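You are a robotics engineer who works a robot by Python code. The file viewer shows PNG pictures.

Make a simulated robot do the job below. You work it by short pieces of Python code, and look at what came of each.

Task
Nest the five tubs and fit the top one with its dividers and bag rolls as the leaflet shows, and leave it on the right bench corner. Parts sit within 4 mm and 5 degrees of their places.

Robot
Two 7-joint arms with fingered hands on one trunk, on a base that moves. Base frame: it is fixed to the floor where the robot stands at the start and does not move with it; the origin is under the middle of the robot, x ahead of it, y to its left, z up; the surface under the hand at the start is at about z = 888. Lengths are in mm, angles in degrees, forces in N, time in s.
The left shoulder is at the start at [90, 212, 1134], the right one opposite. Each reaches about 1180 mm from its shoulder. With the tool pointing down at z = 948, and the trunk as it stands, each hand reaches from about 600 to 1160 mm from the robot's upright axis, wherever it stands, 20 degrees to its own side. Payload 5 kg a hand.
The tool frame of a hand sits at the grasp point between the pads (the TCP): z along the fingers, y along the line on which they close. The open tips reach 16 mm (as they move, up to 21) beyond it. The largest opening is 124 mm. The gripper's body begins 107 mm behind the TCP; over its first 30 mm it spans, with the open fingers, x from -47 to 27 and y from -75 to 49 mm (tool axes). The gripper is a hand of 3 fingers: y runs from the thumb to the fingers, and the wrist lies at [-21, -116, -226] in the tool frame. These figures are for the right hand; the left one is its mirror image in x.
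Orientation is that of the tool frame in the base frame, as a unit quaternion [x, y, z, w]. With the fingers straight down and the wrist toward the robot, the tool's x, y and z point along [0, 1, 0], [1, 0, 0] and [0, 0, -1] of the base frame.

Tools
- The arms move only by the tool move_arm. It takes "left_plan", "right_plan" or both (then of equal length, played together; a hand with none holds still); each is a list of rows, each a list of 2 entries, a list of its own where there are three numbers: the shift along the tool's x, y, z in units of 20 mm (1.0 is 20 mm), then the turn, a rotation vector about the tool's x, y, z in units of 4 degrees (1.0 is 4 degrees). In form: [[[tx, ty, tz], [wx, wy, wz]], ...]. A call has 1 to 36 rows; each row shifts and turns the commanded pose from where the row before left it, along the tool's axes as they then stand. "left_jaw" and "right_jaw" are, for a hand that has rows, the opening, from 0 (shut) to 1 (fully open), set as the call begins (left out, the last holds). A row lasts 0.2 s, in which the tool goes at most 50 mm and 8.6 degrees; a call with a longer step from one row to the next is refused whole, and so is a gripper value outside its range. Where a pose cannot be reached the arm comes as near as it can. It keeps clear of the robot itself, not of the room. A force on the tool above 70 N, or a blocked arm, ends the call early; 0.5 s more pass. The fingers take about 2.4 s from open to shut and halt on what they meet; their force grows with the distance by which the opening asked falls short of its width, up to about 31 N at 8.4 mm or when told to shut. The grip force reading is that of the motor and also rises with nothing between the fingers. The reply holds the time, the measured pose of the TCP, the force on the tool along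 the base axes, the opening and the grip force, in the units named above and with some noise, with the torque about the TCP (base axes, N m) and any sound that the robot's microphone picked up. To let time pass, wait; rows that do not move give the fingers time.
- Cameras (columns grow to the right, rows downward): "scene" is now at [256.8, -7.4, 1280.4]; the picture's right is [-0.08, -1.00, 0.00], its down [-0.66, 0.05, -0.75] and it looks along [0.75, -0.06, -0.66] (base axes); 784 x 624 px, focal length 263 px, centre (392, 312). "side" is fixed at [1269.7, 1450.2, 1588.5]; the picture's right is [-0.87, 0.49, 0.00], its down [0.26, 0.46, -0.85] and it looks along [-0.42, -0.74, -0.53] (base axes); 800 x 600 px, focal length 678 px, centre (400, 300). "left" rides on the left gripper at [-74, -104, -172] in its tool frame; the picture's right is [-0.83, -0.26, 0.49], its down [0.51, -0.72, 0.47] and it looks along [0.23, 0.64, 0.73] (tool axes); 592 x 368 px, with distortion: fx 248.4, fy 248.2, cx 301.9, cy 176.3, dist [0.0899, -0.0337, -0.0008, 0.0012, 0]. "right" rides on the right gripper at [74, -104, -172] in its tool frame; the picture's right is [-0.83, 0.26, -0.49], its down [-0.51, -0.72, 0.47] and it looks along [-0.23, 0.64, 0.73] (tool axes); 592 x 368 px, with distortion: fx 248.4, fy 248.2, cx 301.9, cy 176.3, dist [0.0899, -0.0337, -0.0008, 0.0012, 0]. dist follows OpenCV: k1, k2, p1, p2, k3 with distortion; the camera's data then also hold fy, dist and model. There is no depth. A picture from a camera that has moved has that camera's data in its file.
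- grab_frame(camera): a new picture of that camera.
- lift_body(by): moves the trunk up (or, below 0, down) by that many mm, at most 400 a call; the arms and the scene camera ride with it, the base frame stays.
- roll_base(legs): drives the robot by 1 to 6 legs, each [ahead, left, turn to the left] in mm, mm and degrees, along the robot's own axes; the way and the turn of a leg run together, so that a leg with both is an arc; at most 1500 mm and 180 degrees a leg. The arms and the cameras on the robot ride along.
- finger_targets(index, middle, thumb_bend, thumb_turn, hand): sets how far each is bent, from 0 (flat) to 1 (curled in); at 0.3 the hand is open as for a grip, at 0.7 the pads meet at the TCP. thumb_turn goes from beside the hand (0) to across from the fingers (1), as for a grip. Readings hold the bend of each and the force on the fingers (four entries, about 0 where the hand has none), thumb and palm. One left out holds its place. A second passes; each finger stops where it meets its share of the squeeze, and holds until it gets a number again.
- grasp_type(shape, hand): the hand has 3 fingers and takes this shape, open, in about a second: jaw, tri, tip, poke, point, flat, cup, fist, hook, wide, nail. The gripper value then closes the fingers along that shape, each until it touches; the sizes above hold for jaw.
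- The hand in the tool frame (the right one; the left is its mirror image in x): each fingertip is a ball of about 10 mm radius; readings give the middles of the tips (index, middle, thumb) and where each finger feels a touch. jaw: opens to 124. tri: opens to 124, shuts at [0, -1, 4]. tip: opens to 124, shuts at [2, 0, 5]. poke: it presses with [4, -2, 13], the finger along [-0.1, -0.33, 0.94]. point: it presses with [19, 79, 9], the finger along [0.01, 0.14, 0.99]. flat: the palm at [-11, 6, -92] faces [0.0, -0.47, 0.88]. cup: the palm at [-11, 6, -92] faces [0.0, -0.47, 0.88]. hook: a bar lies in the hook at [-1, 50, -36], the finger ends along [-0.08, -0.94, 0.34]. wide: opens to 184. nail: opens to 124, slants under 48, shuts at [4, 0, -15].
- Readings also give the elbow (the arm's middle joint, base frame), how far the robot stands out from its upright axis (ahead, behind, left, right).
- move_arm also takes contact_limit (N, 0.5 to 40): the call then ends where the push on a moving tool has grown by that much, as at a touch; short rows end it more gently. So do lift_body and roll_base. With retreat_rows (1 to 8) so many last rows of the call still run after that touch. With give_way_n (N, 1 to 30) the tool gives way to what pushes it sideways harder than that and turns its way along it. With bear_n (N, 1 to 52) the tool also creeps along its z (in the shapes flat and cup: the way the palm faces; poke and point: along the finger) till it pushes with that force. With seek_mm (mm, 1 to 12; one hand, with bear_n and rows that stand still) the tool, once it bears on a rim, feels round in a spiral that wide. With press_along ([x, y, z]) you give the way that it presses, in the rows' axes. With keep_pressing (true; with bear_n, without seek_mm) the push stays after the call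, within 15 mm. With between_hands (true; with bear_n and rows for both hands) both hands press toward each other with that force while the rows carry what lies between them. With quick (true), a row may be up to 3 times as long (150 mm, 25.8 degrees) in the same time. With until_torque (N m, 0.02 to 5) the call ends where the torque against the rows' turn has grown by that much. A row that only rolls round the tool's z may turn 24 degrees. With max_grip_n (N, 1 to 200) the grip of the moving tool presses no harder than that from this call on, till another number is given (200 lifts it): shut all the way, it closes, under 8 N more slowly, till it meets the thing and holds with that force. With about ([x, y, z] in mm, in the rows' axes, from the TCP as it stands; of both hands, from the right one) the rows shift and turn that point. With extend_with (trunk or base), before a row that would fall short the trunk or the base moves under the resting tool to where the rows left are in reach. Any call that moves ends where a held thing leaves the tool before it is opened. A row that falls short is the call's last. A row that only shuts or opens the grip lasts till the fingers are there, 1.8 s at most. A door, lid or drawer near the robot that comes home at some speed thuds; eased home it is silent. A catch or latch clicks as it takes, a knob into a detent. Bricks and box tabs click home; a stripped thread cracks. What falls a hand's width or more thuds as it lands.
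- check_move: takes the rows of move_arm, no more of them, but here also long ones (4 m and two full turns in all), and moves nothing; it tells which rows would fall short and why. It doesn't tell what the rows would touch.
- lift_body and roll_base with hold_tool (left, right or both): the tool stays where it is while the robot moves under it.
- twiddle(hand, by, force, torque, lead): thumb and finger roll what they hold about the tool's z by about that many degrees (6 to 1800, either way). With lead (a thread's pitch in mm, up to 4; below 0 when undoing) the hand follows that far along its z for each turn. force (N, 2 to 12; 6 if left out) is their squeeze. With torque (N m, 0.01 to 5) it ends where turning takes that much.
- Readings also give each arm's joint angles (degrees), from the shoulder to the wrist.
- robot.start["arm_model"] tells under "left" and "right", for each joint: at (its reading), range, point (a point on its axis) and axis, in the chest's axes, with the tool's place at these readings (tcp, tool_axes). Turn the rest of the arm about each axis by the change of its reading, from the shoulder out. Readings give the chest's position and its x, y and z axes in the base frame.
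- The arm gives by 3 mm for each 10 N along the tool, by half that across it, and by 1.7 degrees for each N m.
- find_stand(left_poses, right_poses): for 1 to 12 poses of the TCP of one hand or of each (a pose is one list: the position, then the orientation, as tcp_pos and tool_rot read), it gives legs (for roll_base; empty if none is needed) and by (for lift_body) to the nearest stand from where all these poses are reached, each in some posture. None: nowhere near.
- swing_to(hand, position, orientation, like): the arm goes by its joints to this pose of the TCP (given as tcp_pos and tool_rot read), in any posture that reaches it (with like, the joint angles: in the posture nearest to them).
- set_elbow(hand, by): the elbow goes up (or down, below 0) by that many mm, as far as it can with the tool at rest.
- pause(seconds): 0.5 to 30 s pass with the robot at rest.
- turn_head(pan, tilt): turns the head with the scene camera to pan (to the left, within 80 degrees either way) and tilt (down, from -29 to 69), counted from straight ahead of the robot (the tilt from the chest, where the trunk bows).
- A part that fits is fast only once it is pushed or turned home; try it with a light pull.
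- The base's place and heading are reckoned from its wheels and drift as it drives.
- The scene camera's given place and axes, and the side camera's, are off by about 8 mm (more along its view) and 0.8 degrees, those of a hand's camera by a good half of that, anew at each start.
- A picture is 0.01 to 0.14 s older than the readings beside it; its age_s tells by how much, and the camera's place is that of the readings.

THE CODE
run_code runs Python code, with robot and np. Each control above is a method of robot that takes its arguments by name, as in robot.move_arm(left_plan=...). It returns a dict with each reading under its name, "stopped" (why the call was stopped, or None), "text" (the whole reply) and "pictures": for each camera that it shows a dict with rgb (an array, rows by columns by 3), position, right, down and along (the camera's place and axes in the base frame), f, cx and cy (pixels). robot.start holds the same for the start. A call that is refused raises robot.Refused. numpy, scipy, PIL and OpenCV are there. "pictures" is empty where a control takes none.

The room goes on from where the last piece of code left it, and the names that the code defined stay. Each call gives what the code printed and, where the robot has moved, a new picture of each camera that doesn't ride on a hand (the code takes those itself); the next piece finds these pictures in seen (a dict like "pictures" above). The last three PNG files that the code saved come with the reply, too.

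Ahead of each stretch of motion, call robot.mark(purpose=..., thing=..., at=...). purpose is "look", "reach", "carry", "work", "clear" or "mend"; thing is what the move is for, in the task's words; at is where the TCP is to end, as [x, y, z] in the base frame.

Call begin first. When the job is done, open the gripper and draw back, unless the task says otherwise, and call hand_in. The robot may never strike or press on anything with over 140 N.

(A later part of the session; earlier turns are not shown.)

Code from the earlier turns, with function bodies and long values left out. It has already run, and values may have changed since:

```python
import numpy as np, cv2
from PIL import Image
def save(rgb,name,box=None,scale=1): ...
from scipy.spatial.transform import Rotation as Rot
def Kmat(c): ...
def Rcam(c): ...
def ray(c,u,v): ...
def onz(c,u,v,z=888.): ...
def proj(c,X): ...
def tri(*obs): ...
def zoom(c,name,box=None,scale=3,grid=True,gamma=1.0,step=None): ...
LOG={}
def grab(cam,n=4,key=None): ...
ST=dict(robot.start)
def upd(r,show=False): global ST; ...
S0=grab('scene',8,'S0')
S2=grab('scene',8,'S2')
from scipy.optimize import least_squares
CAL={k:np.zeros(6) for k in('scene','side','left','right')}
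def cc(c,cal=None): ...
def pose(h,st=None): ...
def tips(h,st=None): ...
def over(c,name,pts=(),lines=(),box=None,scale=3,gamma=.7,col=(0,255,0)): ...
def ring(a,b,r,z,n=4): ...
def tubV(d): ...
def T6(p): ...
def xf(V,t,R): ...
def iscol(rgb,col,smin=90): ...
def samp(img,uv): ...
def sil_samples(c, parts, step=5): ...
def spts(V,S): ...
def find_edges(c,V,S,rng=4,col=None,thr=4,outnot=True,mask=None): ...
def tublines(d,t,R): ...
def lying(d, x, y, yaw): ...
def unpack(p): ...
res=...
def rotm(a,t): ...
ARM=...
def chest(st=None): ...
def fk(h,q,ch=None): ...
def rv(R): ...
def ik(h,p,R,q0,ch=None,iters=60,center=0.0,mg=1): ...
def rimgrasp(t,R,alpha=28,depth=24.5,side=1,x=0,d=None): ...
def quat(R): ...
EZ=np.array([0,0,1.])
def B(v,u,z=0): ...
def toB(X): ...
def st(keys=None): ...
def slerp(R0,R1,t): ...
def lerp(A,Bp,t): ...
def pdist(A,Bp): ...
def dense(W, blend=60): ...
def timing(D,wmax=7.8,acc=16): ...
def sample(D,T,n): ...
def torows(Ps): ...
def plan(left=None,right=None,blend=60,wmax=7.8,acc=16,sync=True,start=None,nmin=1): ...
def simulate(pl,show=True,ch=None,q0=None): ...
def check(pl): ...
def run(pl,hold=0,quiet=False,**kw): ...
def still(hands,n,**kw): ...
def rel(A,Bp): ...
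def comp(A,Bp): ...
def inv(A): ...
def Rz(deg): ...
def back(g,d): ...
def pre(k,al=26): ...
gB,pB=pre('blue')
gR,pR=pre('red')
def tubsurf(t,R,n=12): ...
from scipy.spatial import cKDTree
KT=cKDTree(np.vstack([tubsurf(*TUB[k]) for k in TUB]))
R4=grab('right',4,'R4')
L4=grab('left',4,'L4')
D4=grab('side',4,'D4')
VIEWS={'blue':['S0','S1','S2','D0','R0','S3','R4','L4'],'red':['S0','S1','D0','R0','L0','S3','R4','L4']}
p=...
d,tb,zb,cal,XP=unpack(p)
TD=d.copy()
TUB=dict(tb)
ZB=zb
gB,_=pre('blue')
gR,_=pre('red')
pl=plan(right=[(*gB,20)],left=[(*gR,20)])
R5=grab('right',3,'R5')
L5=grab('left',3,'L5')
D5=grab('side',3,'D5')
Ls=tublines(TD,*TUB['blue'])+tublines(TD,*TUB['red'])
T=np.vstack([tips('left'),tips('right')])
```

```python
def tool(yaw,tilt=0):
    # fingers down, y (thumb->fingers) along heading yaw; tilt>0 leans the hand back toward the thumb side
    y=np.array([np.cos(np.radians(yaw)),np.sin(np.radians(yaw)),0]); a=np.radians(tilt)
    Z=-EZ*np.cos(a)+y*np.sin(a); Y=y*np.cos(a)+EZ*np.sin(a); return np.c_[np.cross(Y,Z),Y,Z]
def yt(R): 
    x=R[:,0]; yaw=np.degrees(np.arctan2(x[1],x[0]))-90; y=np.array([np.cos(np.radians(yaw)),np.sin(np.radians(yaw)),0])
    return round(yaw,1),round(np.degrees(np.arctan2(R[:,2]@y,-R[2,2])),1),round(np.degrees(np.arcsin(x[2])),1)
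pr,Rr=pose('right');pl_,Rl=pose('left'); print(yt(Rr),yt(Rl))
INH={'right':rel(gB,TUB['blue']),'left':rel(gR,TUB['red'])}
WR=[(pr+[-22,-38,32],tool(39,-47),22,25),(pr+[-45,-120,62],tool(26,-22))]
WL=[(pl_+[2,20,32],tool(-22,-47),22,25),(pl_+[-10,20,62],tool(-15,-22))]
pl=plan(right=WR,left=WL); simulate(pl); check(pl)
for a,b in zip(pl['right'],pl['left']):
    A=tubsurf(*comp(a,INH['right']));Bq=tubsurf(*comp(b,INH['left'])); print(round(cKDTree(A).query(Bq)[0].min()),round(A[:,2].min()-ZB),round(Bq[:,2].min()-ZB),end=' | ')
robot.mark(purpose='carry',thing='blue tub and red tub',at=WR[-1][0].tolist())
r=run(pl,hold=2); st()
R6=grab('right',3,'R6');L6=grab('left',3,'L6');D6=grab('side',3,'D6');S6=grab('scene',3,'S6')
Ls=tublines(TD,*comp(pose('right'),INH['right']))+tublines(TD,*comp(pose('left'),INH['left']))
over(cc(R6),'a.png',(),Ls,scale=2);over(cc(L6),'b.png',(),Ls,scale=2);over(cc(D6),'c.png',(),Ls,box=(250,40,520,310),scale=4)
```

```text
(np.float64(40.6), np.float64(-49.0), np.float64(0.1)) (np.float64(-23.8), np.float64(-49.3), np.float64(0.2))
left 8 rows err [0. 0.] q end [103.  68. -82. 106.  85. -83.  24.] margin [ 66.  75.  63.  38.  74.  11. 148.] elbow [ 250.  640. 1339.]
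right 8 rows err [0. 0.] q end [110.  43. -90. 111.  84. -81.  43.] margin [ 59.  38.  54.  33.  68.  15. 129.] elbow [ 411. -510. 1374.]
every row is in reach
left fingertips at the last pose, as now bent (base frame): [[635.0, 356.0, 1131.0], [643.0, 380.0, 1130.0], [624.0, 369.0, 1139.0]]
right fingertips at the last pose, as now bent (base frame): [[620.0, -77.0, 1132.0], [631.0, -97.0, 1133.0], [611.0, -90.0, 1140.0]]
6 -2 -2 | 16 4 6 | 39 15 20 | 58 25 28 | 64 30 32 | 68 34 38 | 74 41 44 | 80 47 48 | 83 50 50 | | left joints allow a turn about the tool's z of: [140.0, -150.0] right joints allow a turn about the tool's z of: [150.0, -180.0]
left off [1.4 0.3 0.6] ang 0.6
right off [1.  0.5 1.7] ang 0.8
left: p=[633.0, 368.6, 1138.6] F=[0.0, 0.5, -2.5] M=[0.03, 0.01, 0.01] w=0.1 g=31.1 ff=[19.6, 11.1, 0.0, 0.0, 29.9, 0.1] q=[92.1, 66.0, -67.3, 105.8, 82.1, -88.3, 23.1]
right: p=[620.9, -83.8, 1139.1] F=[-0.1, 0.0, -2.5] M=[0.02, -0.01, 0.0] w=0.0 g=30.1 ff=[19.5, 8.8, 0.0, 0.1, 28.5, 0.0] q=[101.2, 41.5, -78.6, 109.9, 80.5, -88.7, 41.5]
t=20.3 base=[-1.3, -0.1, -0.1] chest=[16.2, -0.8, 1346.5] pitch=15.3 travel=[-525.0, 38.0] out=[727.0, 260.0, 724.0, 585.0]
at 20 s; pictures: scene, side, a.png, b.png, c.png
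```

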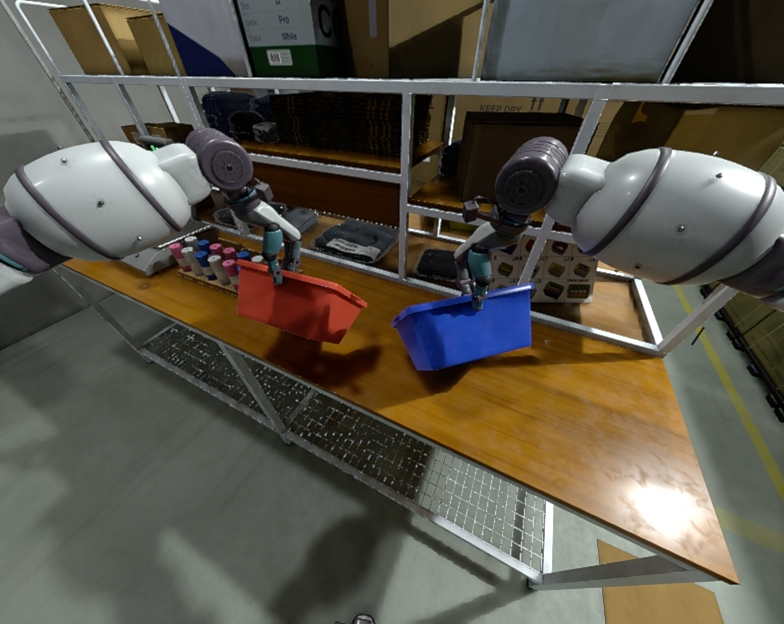

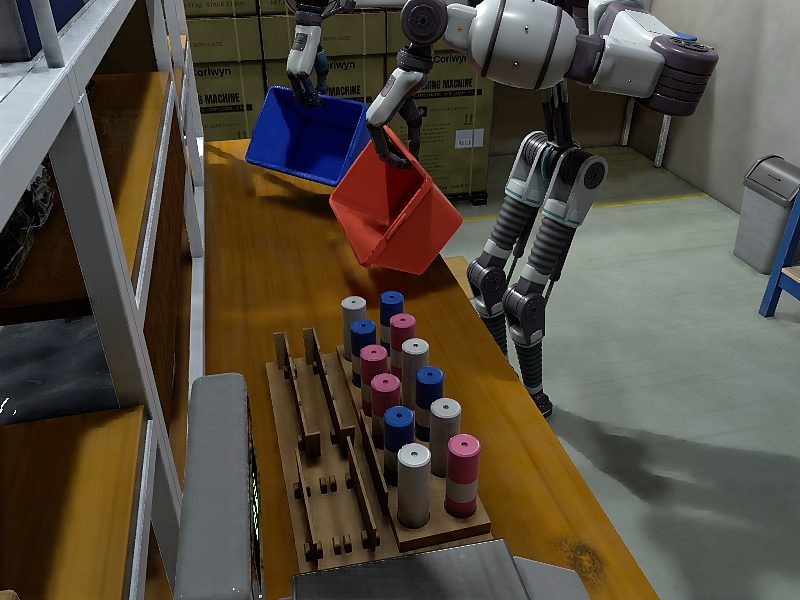

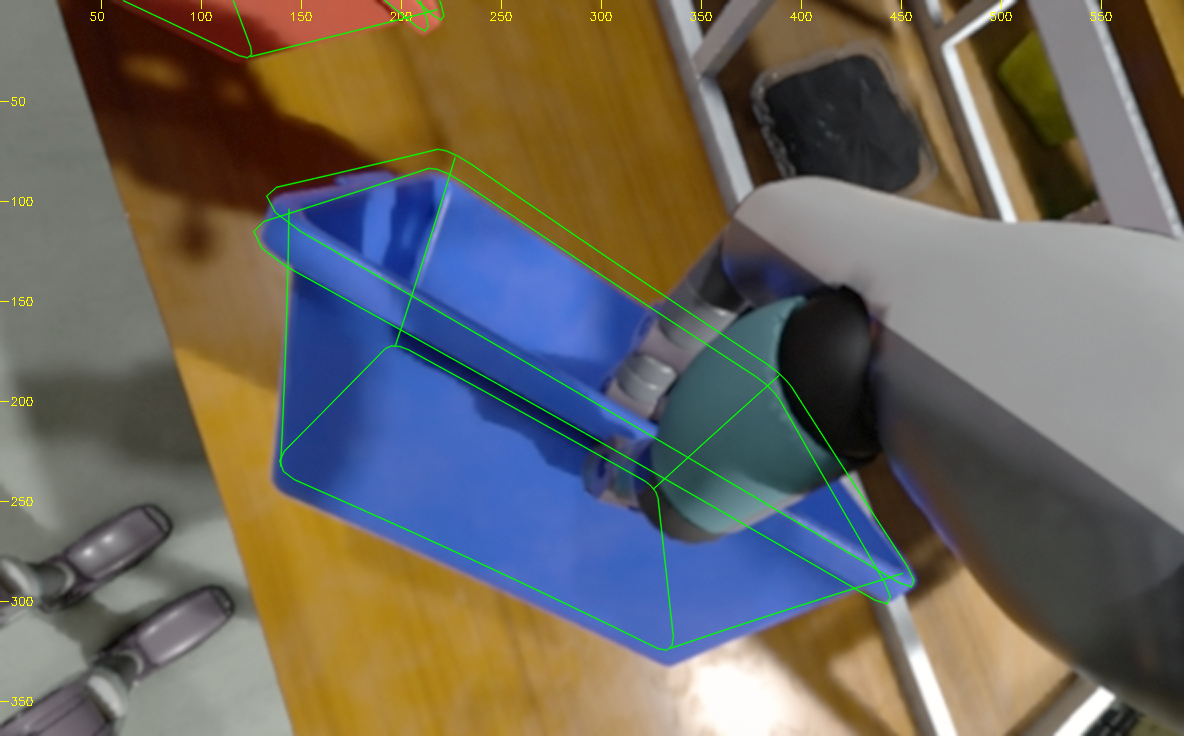

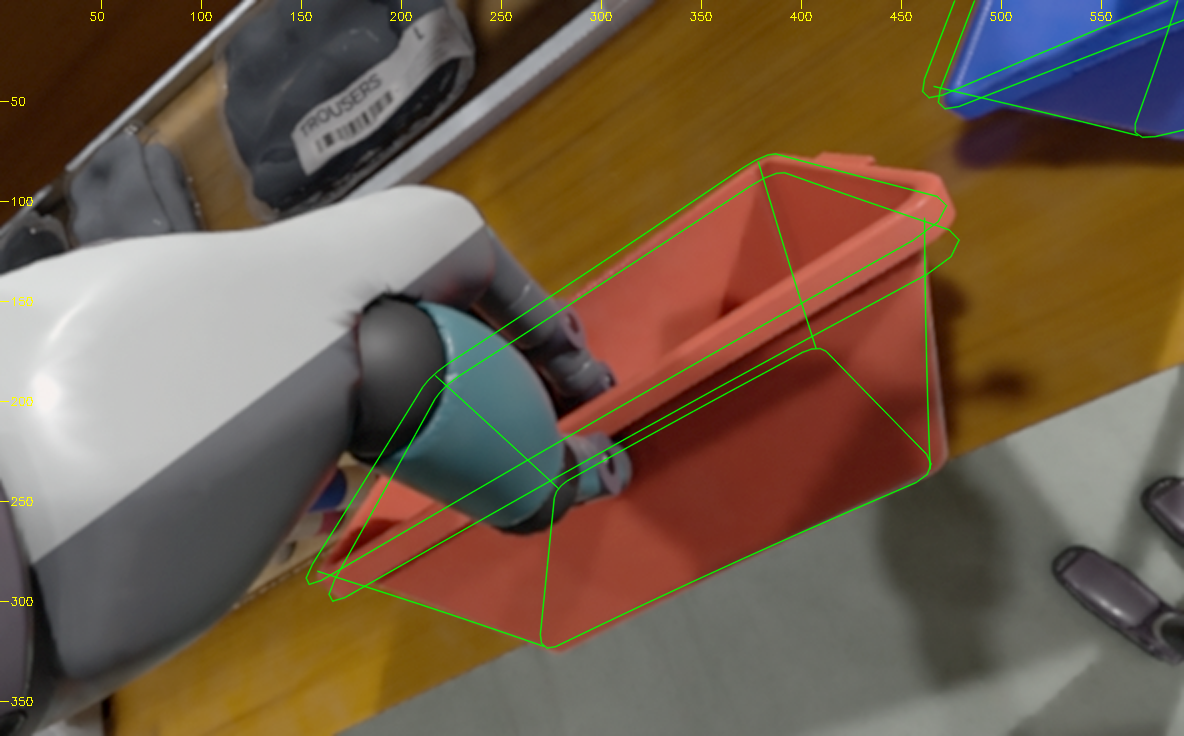

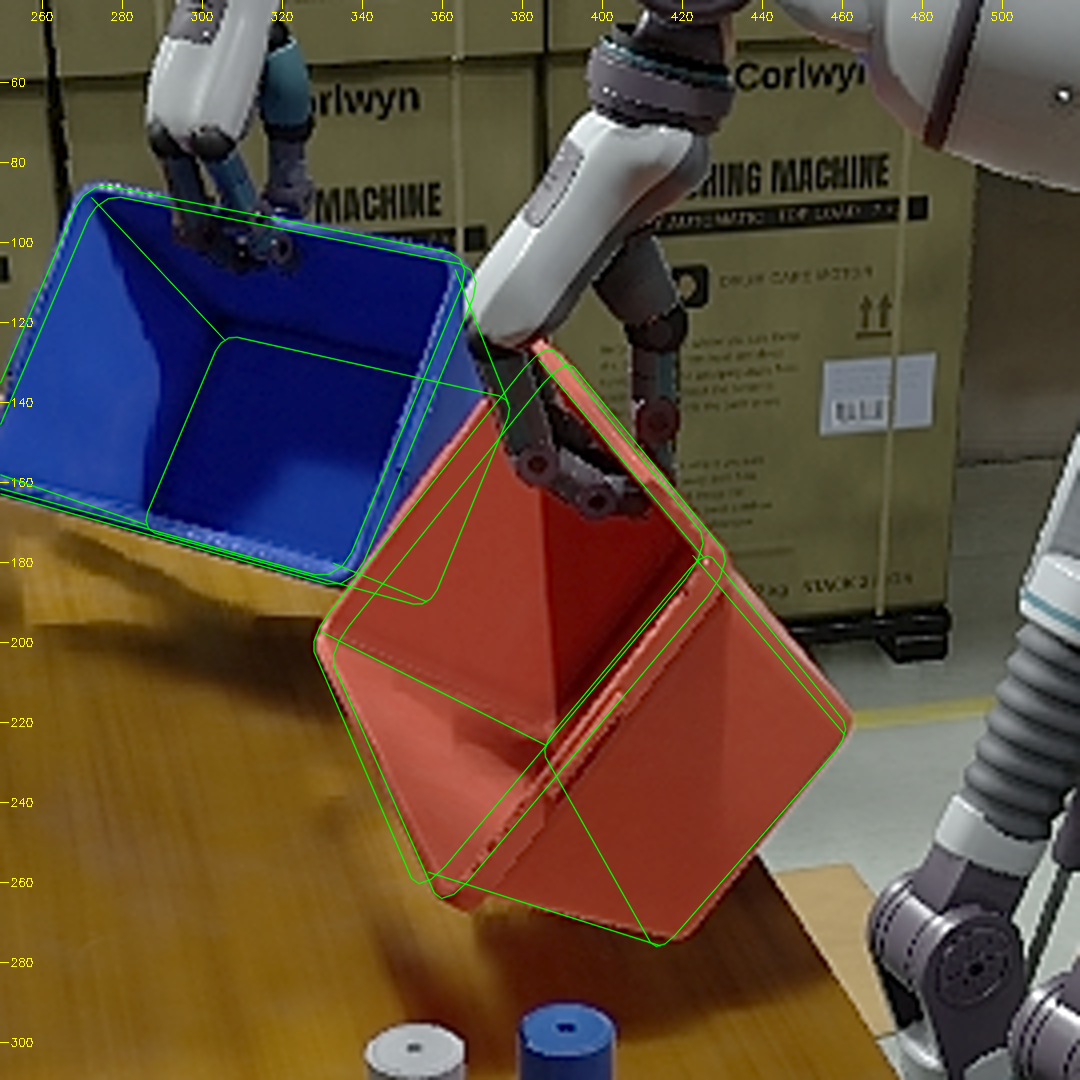

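```python
def fit_tub(views,col,P0,rngs=(10,6,4,3,2),mode='free',zfix=None,masks=None,prior=(30,15),outnot=True,rimonly=False,show=True):
    t,R=P0; V0=tubV(TD)
    if rimonly: V0=V0[1:]
    VV=np.vstack(V0); c0=np.array([0,0,TD[4]*.7])
    def mk(x,t,R):
        if mode=='flat': x=np.r_[x[0],x[1],0 if zfix else x[2],0,0,x[5]]
        Q=Rot.from_rotvec(np.radians(x[3:])).as_matrix(); c=t+R@c0
        return c+x[:3]-Q@R@c0,Q@R
    x=np.zeros(6)
    for rng in rngs:
        P_=mk(x,t,R); parts=[xf(V,*P_) for V in V0]; obs=[]
        for i,c in enumerate(views):
            S=sil_samples(c,parts,3)
            if len(S): obs.append((c,*find_edges(c,np.vstack(parts),S,rng,col,outnot=outnot,mask=masks[i] if masks else None)))
        def res(x):
            W=xf(VV,*mk(x,t,R)); return np.concatenate([((proj(c,spts(W,S))-e)*n).sum(1)/.6 for c,S,e,n in obs if len(S)]+[x[:3]/prior[0],x[3:]/prior[1]])
        sol=least_squares(res,x,loss='cauchy',f_scale=max(1,rng/3),diff_step=None); x=sol.x
    if show: print(col,'n',[len(o[1]) for o in obs],'med',np.median(np.abs(sol.fun)).round(2),'dx',x.round(1))
    return mk(x,t,R)
def desc(P_):
    t,R=P_; Y=R[:,1]; X=R[:,0]
    return f"t={t.round(1)} Xhead={np.degrees(np.arctan2(X[1],X[0])):.1f} Xslope={np.degrees(np.arcsin(X[2])):.1f} Yslope={np.degrees(np.arcsin(Y[2])):.1f} Zz={R[2,2]:.2f}"
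WR=[(np.array([620,-205,1120.]),tool(0,28))]; WL=[(np.array([620,205,1120.]),tool(0,28))]
pl=plan(right=WR,left=WL,wmax=6.5); simulate(pl); check(pl)
for a,b in zip(pl['right'],pl['left']):
    A=tubsurf(*comp(a,INH['right']));Bq=tubsurf(*comp(b,INH['left'])); print(round(cKDTree(A).query(Bq)[0].min()),round(toB(A)[:,0].max()),round(Bq[:,2].min()-ZB),end=' | ')
robot.mark(purpose='carry',thing='blue tub and red tub',at=WR[-1][0].tolist())
r=run(pl,hold=3); st()
R7=grab('right',3,'R7');L7=grab('left',3,'L7');D7=grab('side',3,'D7');S7=grab('scene',3,'S7')
Pb=fit_tub([cc(R7),cc(D7),cc(S7)],'blue',comp(pose('right'),INH['right']),rngs=(16,10,6,4,3,2));Pr=fit_tub([cc(L7),cc(D7),cc(S7)],'red',comp(pose('left'),INH['left']),rngs=(16,10,6,4,3,2))
print(desc(Pb),desc(Pr))
Ls=tublines(TD,*Pb)+tublines(TD,*Pr)
over(cc(R7),'a.png',(),Ls,scale=2);over(cc(L7),'b.png',(),Ls,scale=2);over(cc(D7),'c.png',(),Ls,box=(200,20,470,240),scale=4)
```

```text
left 12 rows err [0. 0.] q end [ 77.  66. -71. 140.  14. -75.  79.] margin [77. 76. 75.  4. 83. 28. 93.] elbow [ 240.  634. 1245.]
right 12 rows err [0. 0.] q end [ 85.  67. -80. 140.  14. -74.  82.] margin [67. 66. 64.  4. 84. 28. 90.] elbow [ 247. -637. 1270.]
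every row is in reach
left fingertips at the last pose, as now bent (base frame): [[629.0, 194.0, 1120.0], [630.0, 218.0, 1120.0], [614.0, 203.0, 1114.0]]
right fingertips at the last pose, as now bent (base frame): [[627.0, -199.0, 1118.0], [627.0, -222.0, 1120.0], [612.0, -206.0, 1113.0]]
84 404 51 | 83 408 51 | 80 415 51 | 77 425 52 | 75 435 55 | 75 443 61 | 77 450 68 | 80 455 77 | 85 458 88 | 91 459 100 | 98 458 112 | 102 458 117 | 105 457 118 | | left joints allow a turn about the tool's z of: [260.0, -80.0] right joints allow a turn about the tool's z of: [50.0, -280.0]
left off [ 1.9 -1.5  0.6] ang 0.4
right off [-1.8 -2.6 -0.2] ang 0.3
left: p=[621.9, 203.5, 1120.6] F=[0.9, -0.6, -2.5] M=[0.01, 0.19, 0.0] w=0.1 g=31.3 ff=[20.4, 12.2, 0.0, 0.0, 32.8, 0.1] q=[76.5, 65.7, -70.8, 139.8, 13.9, -75.1, 78.7]
right: p=[618.2, -207.6, 1119.8] F=[0.6, -0.2, -1.9] M=[-0.05, 0.19, -0.01] w=0.0 g=31.4 ff=[20.5, 9.9, 0.0, 0.1, 32.2, 0.0] q=[85.6, 67.0, -81.2, 140.0, 13.7, -74.1, 82.7]
t=23.7 base=[-1.3, -0.1, -0.1] chest=[15.8, -0.9, 1346.5] pitch=15.3 travel=[-525.0, 38.0] out=[660.0, 260.0, 714.0, 714.0]
blue n [159, 12, 43] med 0.56 dx [ -1.9   2.  -11.4  -1.1   7.2   3.7]
red n [108, 62, 30] med 0.36 dx [-2.2 -2.7 -9.9 -2.3  7.9  0.7]
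t=[ 702.1 -207.6  998.8] Xhead=93.7 Xslope=-0.9 Yslope=4.9 Zz=1.00 t=[ 704.   196.3 1001. ] Xhead=90.9 Xslope=-2.5 Yslope=5.8 Zz=0.99
at 24 s; pictures: scene, side, a.png, b.png, c.png
```

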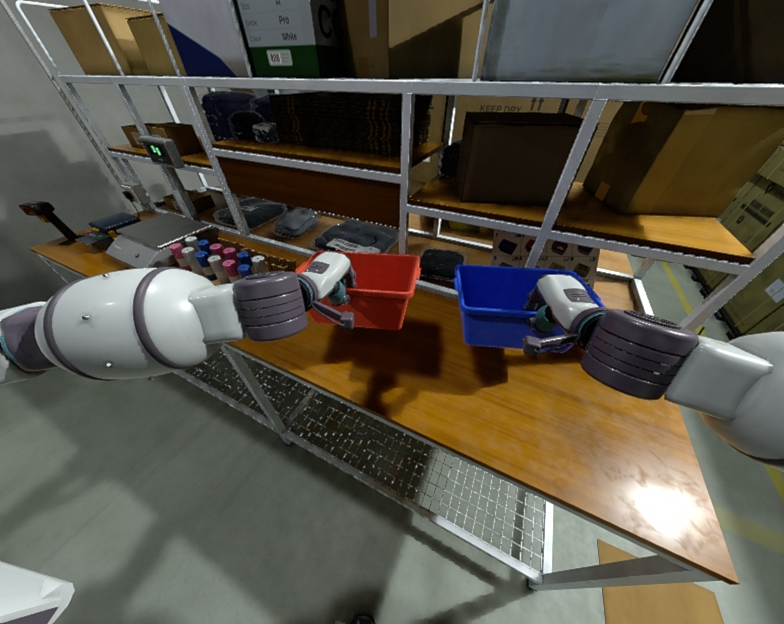

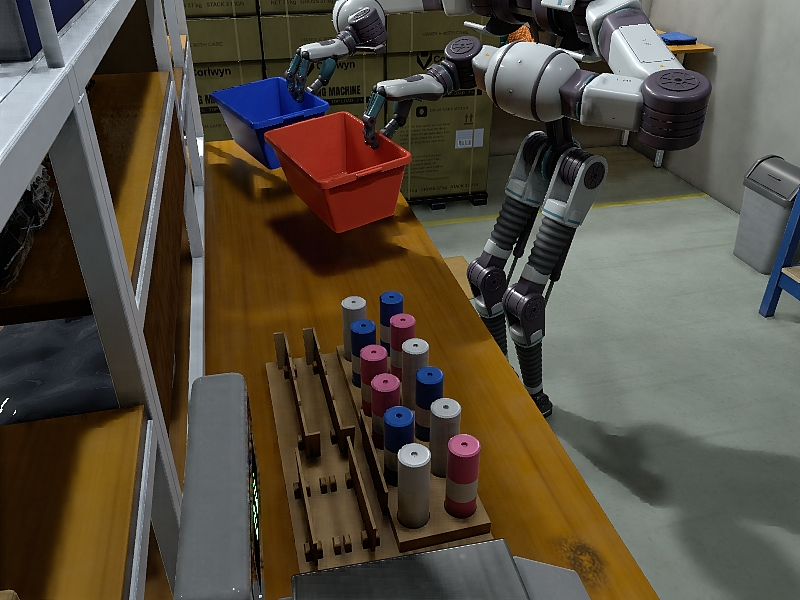

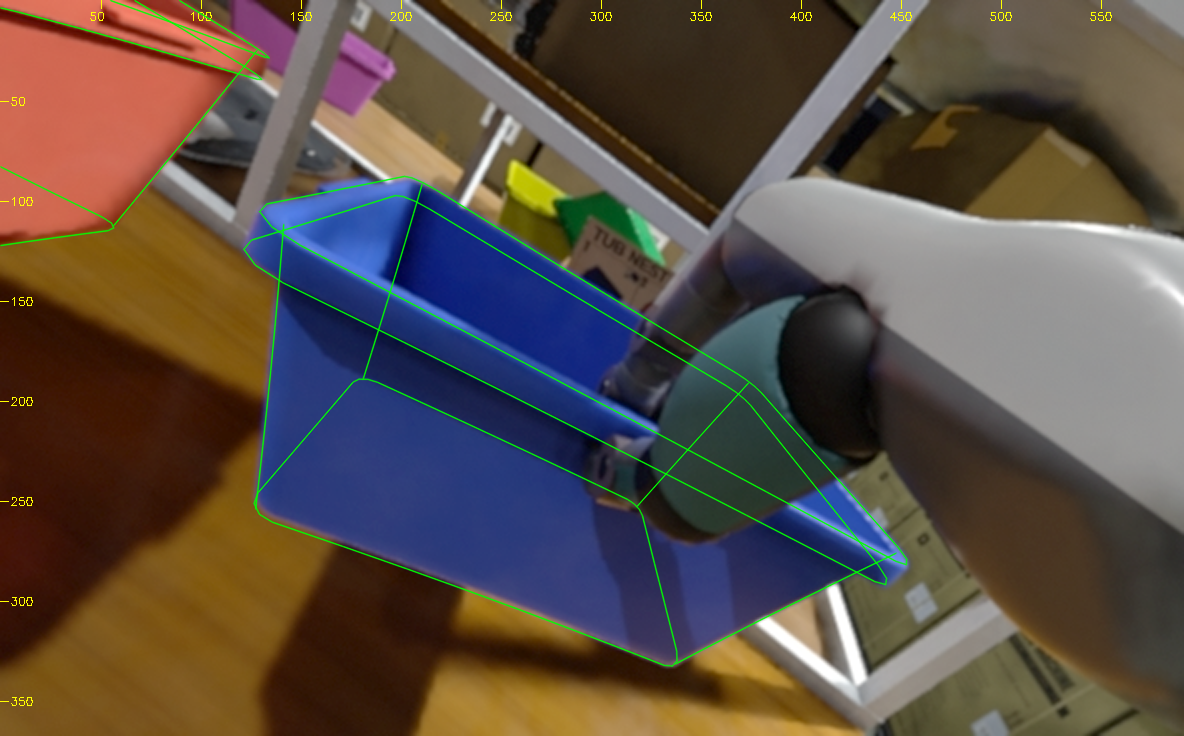

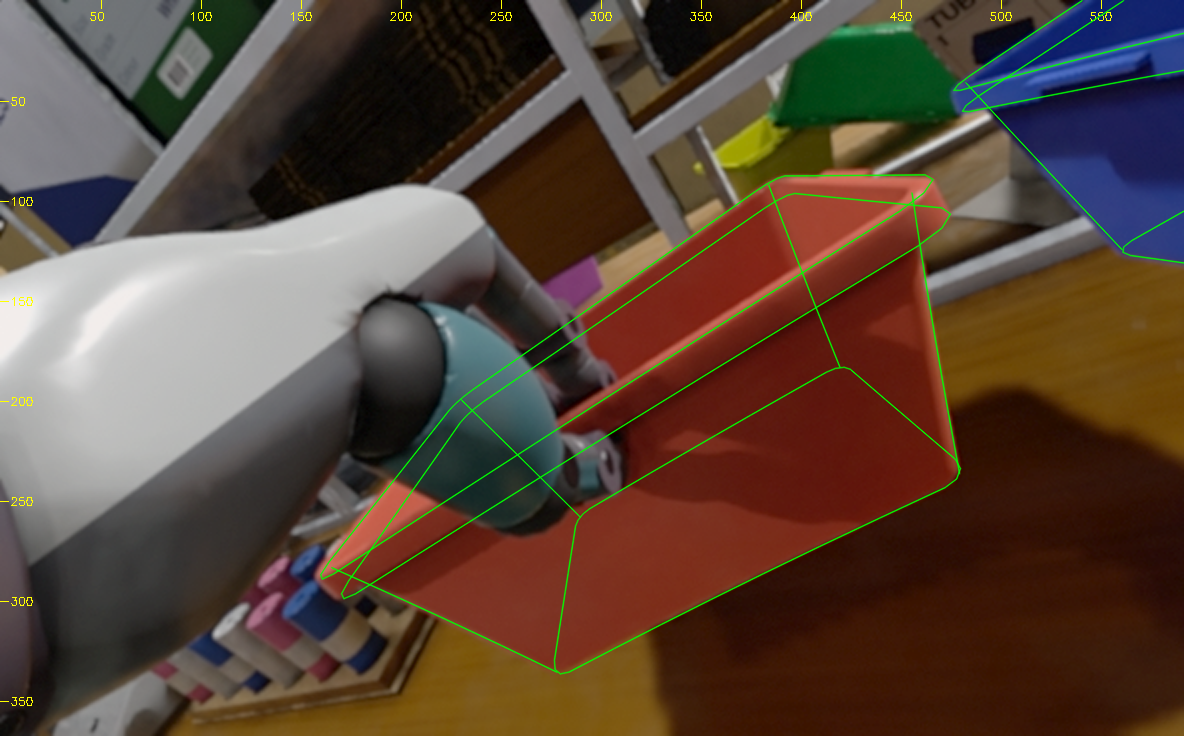

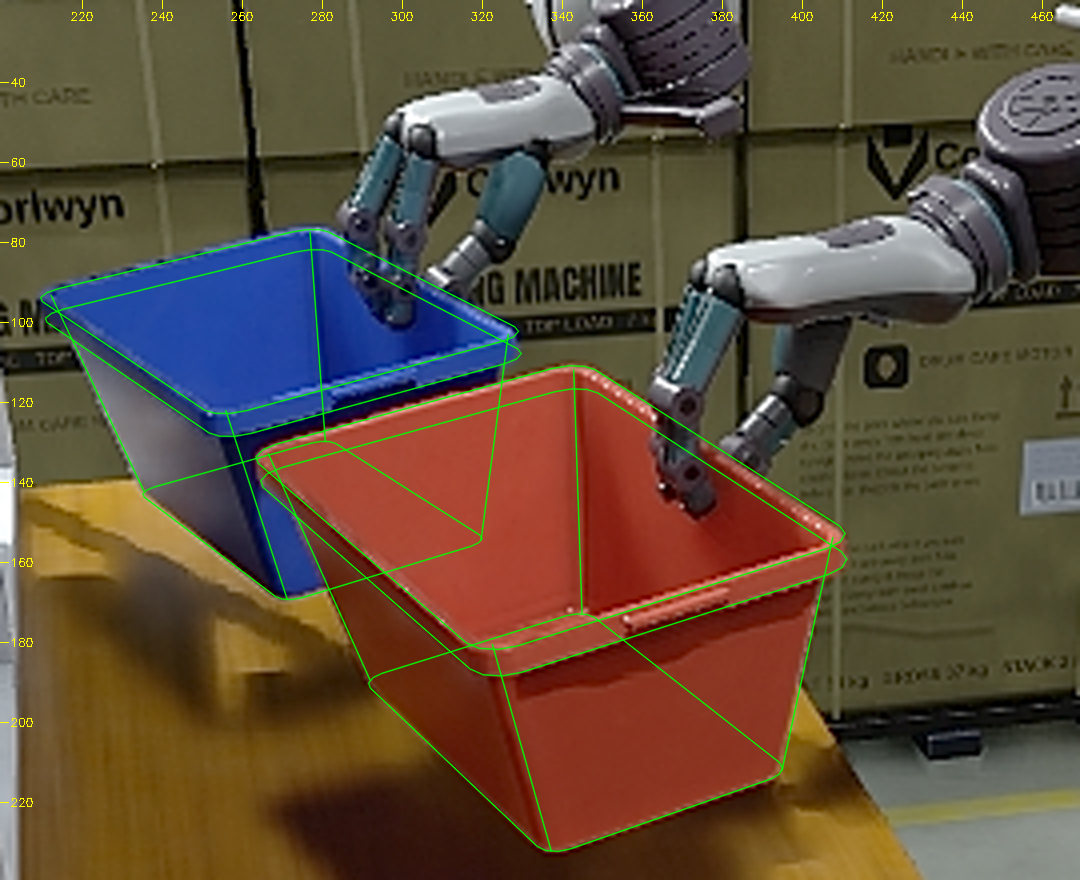

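```python
INH={'right':rel(pose('right'),Pb),'left':rel(pose('left'),Pr)}
def selfmotion(h,P_,q0,ch=None,step=6,n=40):
    out=[]
    for sg in(-1,1):
        q=np.array(q0,float); prev=None; L=[]
        for i in range(n):
            t,Rr,Ps,As=fk(h,q,ch); J=np.vstack([np.cross(As,t-Ps).T/300,As.T]); nv=np.linalg.svd(J)[2][-1]
            nv*=np.sign(nv@prev) if prev is not None else sg
            prev=nv; qn=q+nv*step; rg=ARM[h]['rg']
            if (qn<rg[:,0]).any() or (qn>rg[:,1]).any(): break
            q,e1,e2=ik(h,*P_,qn,ch,iters=8,mg=0); L.append(q)
        out=out[::-1]+L if sg>0 else L
    return out
for q in selfmotion('left',pose('left'),ST['left_joint angles'])[::3]: print(q.round(0),fk('left',q)[2][3].round(0))
zoom(R7,'a.png',(100,0,350,170),5,gamma=.7);zoom(L7,'b.png',(330,0,520,120),6,gamma=.7); zoom(S7,'c.png',(584,100,784,460),3,gamma=.7)
```

```text
[ 142.   54. -145.  140.   11.  -67.  115.] [ 293.  585. 1495.]
[ 133.   60. -134.  140.   13.  -68.  107.] [ 281.  611. 1441.]
[ 122.   64. -122.  140.   13.  -70.  100.] [ 271.  625. 1393.]
[ 111.   66. -109.  140.   14.  -71.   94.] [ 262.  633. 1352.]
[100.  67. -96. 140.  14. -72.  89.] [ 255.  637. 1315.]
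[ 88.  67. -84. 140.  14. -74.  84.] [ 247.  637. 1279.]
[ 73.  65. -67. 140.  14. -75.  77.] [ 238.  631. 1229.]
[ 62.  62. -54. 140.  14. -77.  71.] [ 229.  621. 1186.]
[ 52.  58. -42. 140.  14. -78.  64.] [ 220.  603. 1135.]
[ 43.  51. -31. 140.  13. -80.  55.] [ 209.  571. 1077.]
[ 37.  42. -22. 140.  11. -83.  44.] [ 199.  522. 1015.]
[ 33.  32. -14. 140.  10. -85.  33.] [190. 456. 959.]
[ 30.  21.  -8. 140.   7. -87.  21.] [184. 376. 916.]
[ 29.   9.  -2. 140.   4. -88.   9.] [183. 287. 891.]
[ 29.  -2.   4. 140.   2. -88.  -4.] [186. 194. 886.]
[ 31. -14.   9. 140.  -1. -89. -16.] [192. 103. 901.]
at 24 s; pictures: a.png, b.png, c.png
```

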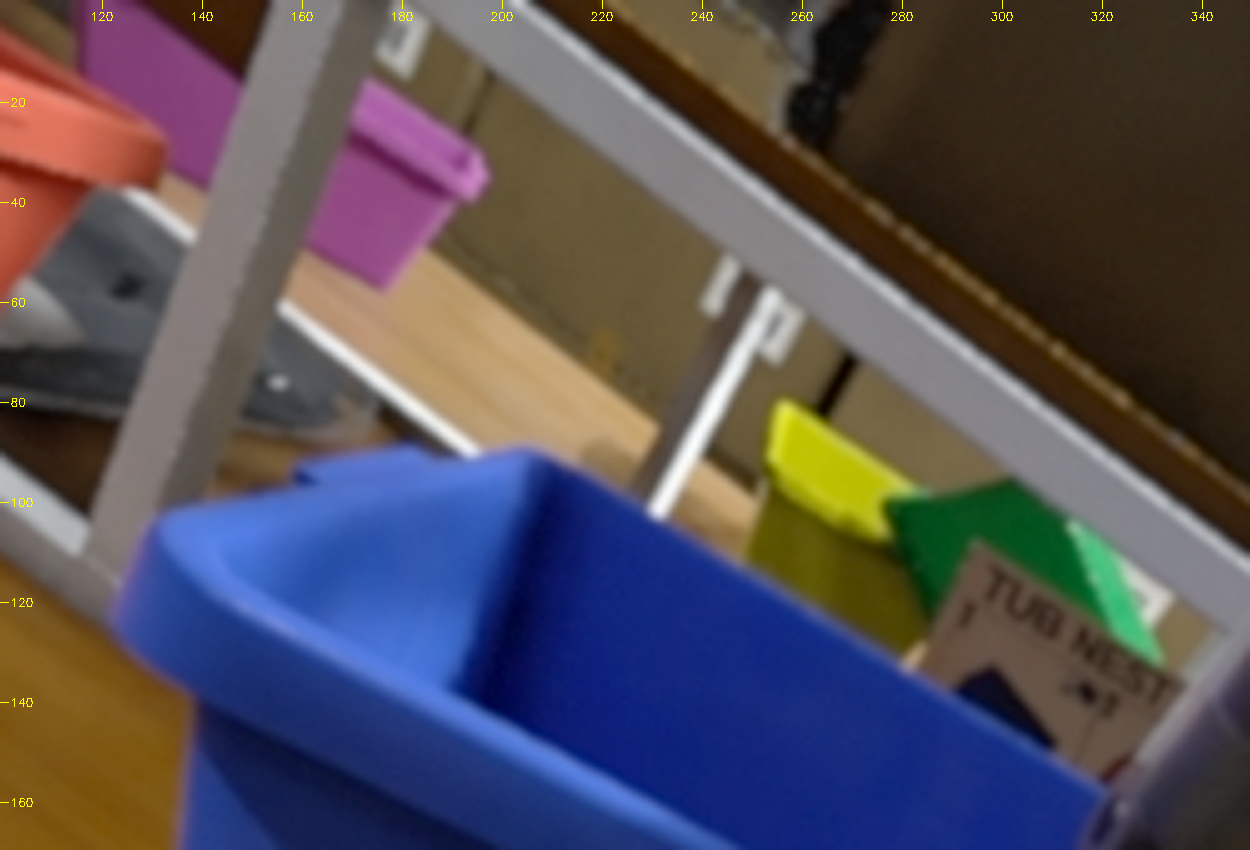

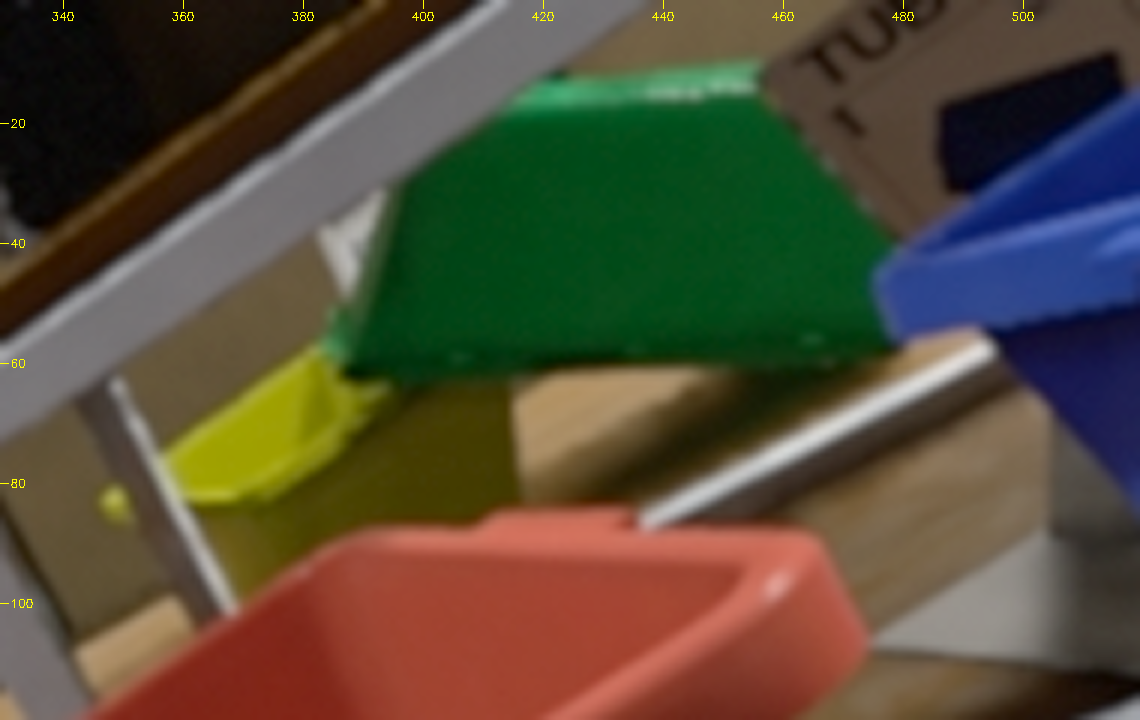

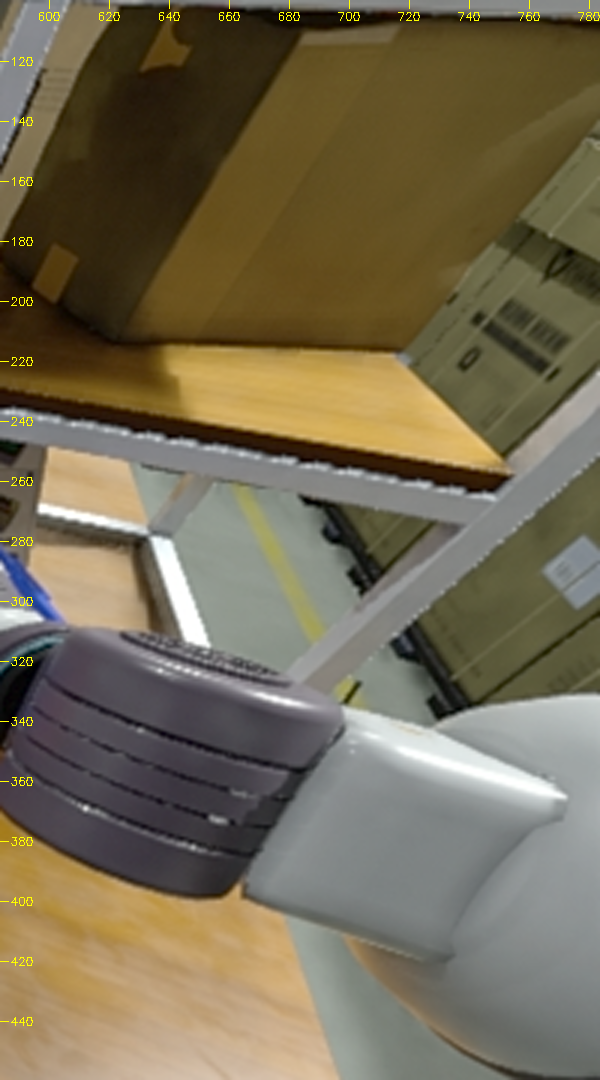

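```python
s6=cc(S6);s7=cc(S7);d7=cc(D7)
for c,p_ in [(s7,(685,266)),(s7,(695,286)),(s7,(701,297)),(s7,(715,319)),(s7,(728,338)),(s6,(780,420)),(s6,(745,370))]: print('pallet',toB(onz(c,*p_,z=0)))
for n,p_ in [('pallet',(488,205)),('pallet',(432,210)),('bin',(736,256)),('bin',(765,272)),('bluebench',(762,317)),('tableleg',(658,166)),('tableleg',(622,146)),('wall',(690,180)),('wall',(735,208)),('wall',(520,153)),('card',(462,257))]: print(n,toB(onz(d7,*p_,z=0)))
print('robot',toB([0,0,0]))
print('far edge',toB(onz(cc(S0),330,166,ZB)),toB(onz(cc(S0),548,179,ZB)),toB(onz(s7,628,255,ZB)))
print('yellow',toB(onz(cc(S0),395,191,ZB)),'magenta',toB(onz(cc(S0),252,182,ZB)),toB(onz(cc(S0),298,178,ZB)))
print('rack',toB(onz(s6,660,356,ZB)),toB(onz(s6,633,280,ZB+15)))
zoom(S6,'a.png',(584,200,784,620),2.5,gamma=.6); zoom(S7,'b.png',(0,200,400,624),2.5,gamma=.6)
```

```text
pallet [ 3212.7 -1251.7     0. ]
pallet [ 2813.9 -1230.4     0. ]
pallet [ 2626.7 -1224.4     0. ]
pallet [ 2309.7 -1228.8     0. ]
pallet [ 2081.  -1238.4     0. ]
pallet [ 1370.  -1245.6     0. ]
pallet [ 1746.9 -1221.      0. ]
pallet [ -957.2 -1239.8    -0. ]
pallet [ -621.7 -1251.1     0. ]
bin [-1940.4  -336.7     0. ]
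bin [-1968.4  -159.9     0. ]
bluebench [-1684.3   178.9     0. ]
tableleg [-2267.8 -1569.7    -0. ]
tableleg [-2242.8 -1991.9     0. ]
wall [-2324.6 -1297.9     0. ]
wall [-2318.   -851.8     0. ]
wall [-1483.  -2032.5     0. ]
card [-607.2 -660.9    0. ]
robot [-419.1  437.9    0. ]
far edge [1467.6 1197.2  889.3] [1440.5   -8.6  889.3] [1162.8  -11.4  889.3]
yellow [1091.4  733.8  889.3] magenta [1086.3 1462.   889.3] [1197.7 1268.7  889.3]
rack [517.9  -2.2 889.3] [910.3  14.7 904.3]
at 24 s; pictures: a.png, b.png
```

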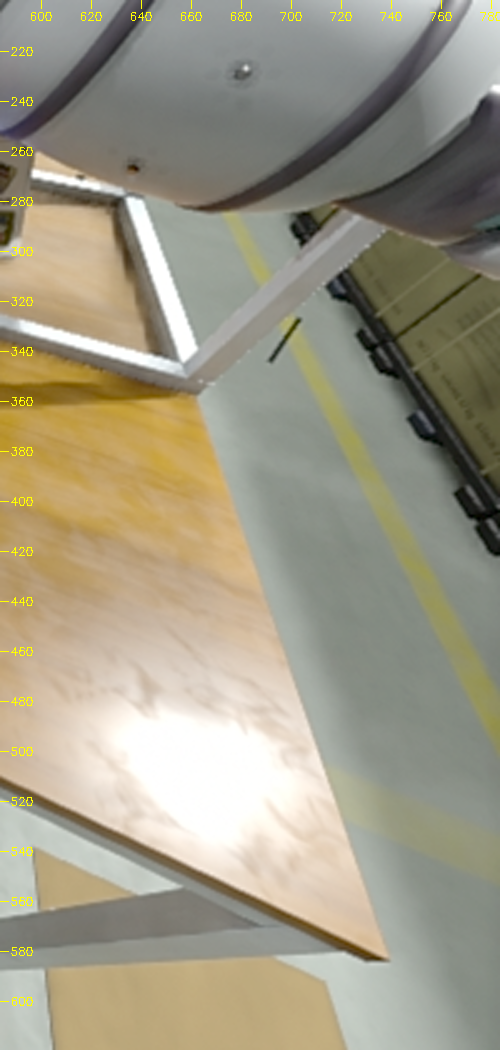

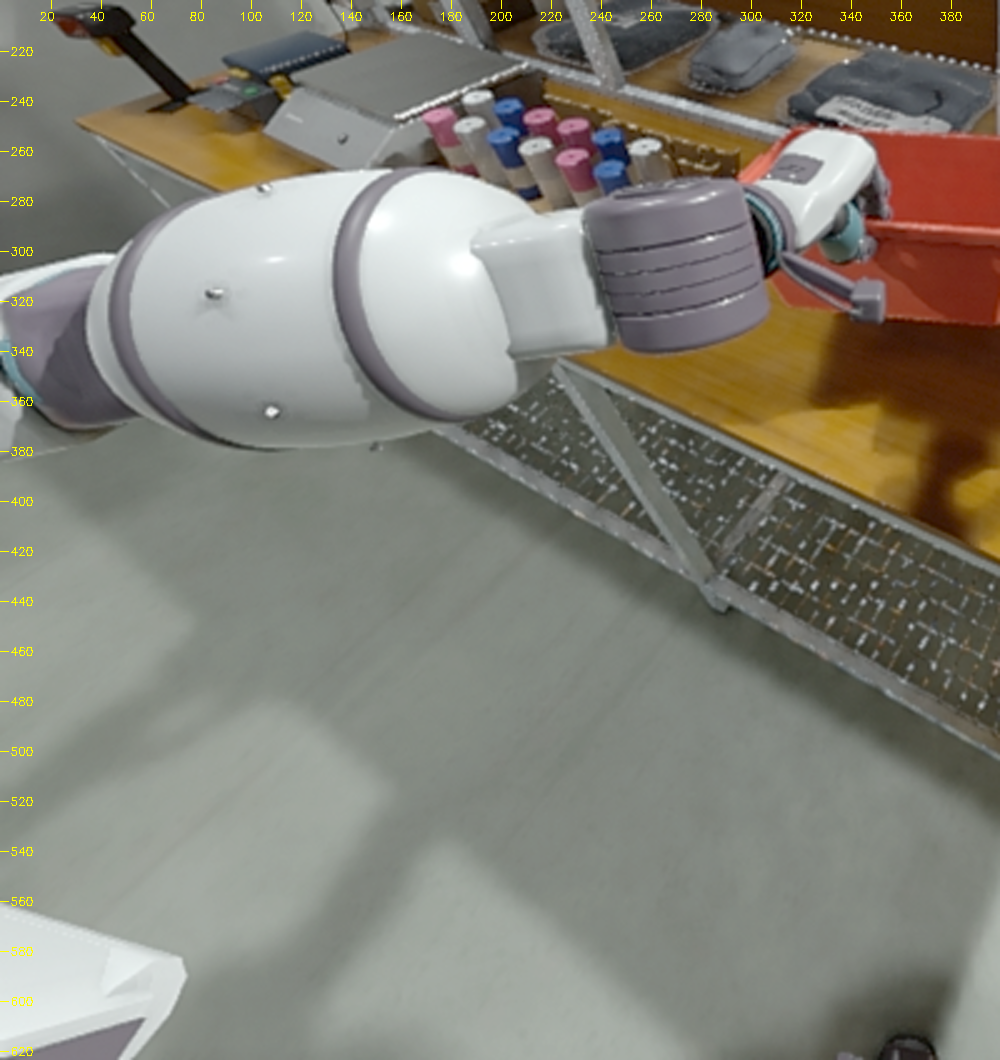

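```python
for c,p_ in [(s6,(598,540)),(s6,(714,592)),(s6,(685,583)),(cc(S2),(430,371)),(cc(S0),(588,495)),(d7,(462,256)),(d7,(441,258))]: print('card',toB(onz(c,*p_,z=0)))
a=zoom(S2,None,(410,320,540,450),5,gamma=.8);b=zoom(D7,None,(410,220,540,350),5,gamma=.8);Image.fromarray(np.hstack([a,b])).save('a.png')
robot.mark(purpose='carry',thing='blue tub and red tub',at=ST['right_tcp_pos'])
r=upd(robot.set_elbow(hand='left',by=-330)); print(ST['left_elbow'])
r=upd(robot.set_elbow(hand='right',by=-355)); print(ST['right_elbow']); st()
```

```text
card [ 288.2 -237.1    0. ]
card [ 307.7 -634.1    0. ]
card [ 289.1 -539.     0. ]
card [ 291.3 -241.6   -0. ]
card [ 290.8 -234.2    0. ]
card [-610.6 -671.1    0. ]
card [-502.2 -676.3    0. ]
[186.4, 383.5, 918.8]
[179.1, -380.2, 915.8]
left: p=[622.6, 203.4, 1120.5] F=[-0.7, -0.4, -2.5] M=[-0.01, 0.19, 0.01] w=0.1 g=31.0 ff=[18.1, 11.9, 0.1, 0.1, 31.8, 0.0] q=[30.1, 21.6, -8.2, 139.8, 7.2, -86.4, 21.9]
right: p=[618.4, -208.1, 1119.5] F=[1.0, 0.5, -2.2] M=[0.02, 0.19, 0.01] w=0.0 g=30.6 ff=[21.5, 11.1, 0.0, 0.1, 33.9, 0.1] q=[29.7, 21.1, -7.6, 140.0, 7.0, -86.4, 20.9]
t=30.9 base=[-1.3, -0.1, -0.1] chest=[15.9, -1.2, 1346.6] pitch=15.3 travel=[-525.0, 38.0] out=[660.0, 260.0, 461.0, 458.0]
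at 31 s; pictures: scene, side, a.png
```

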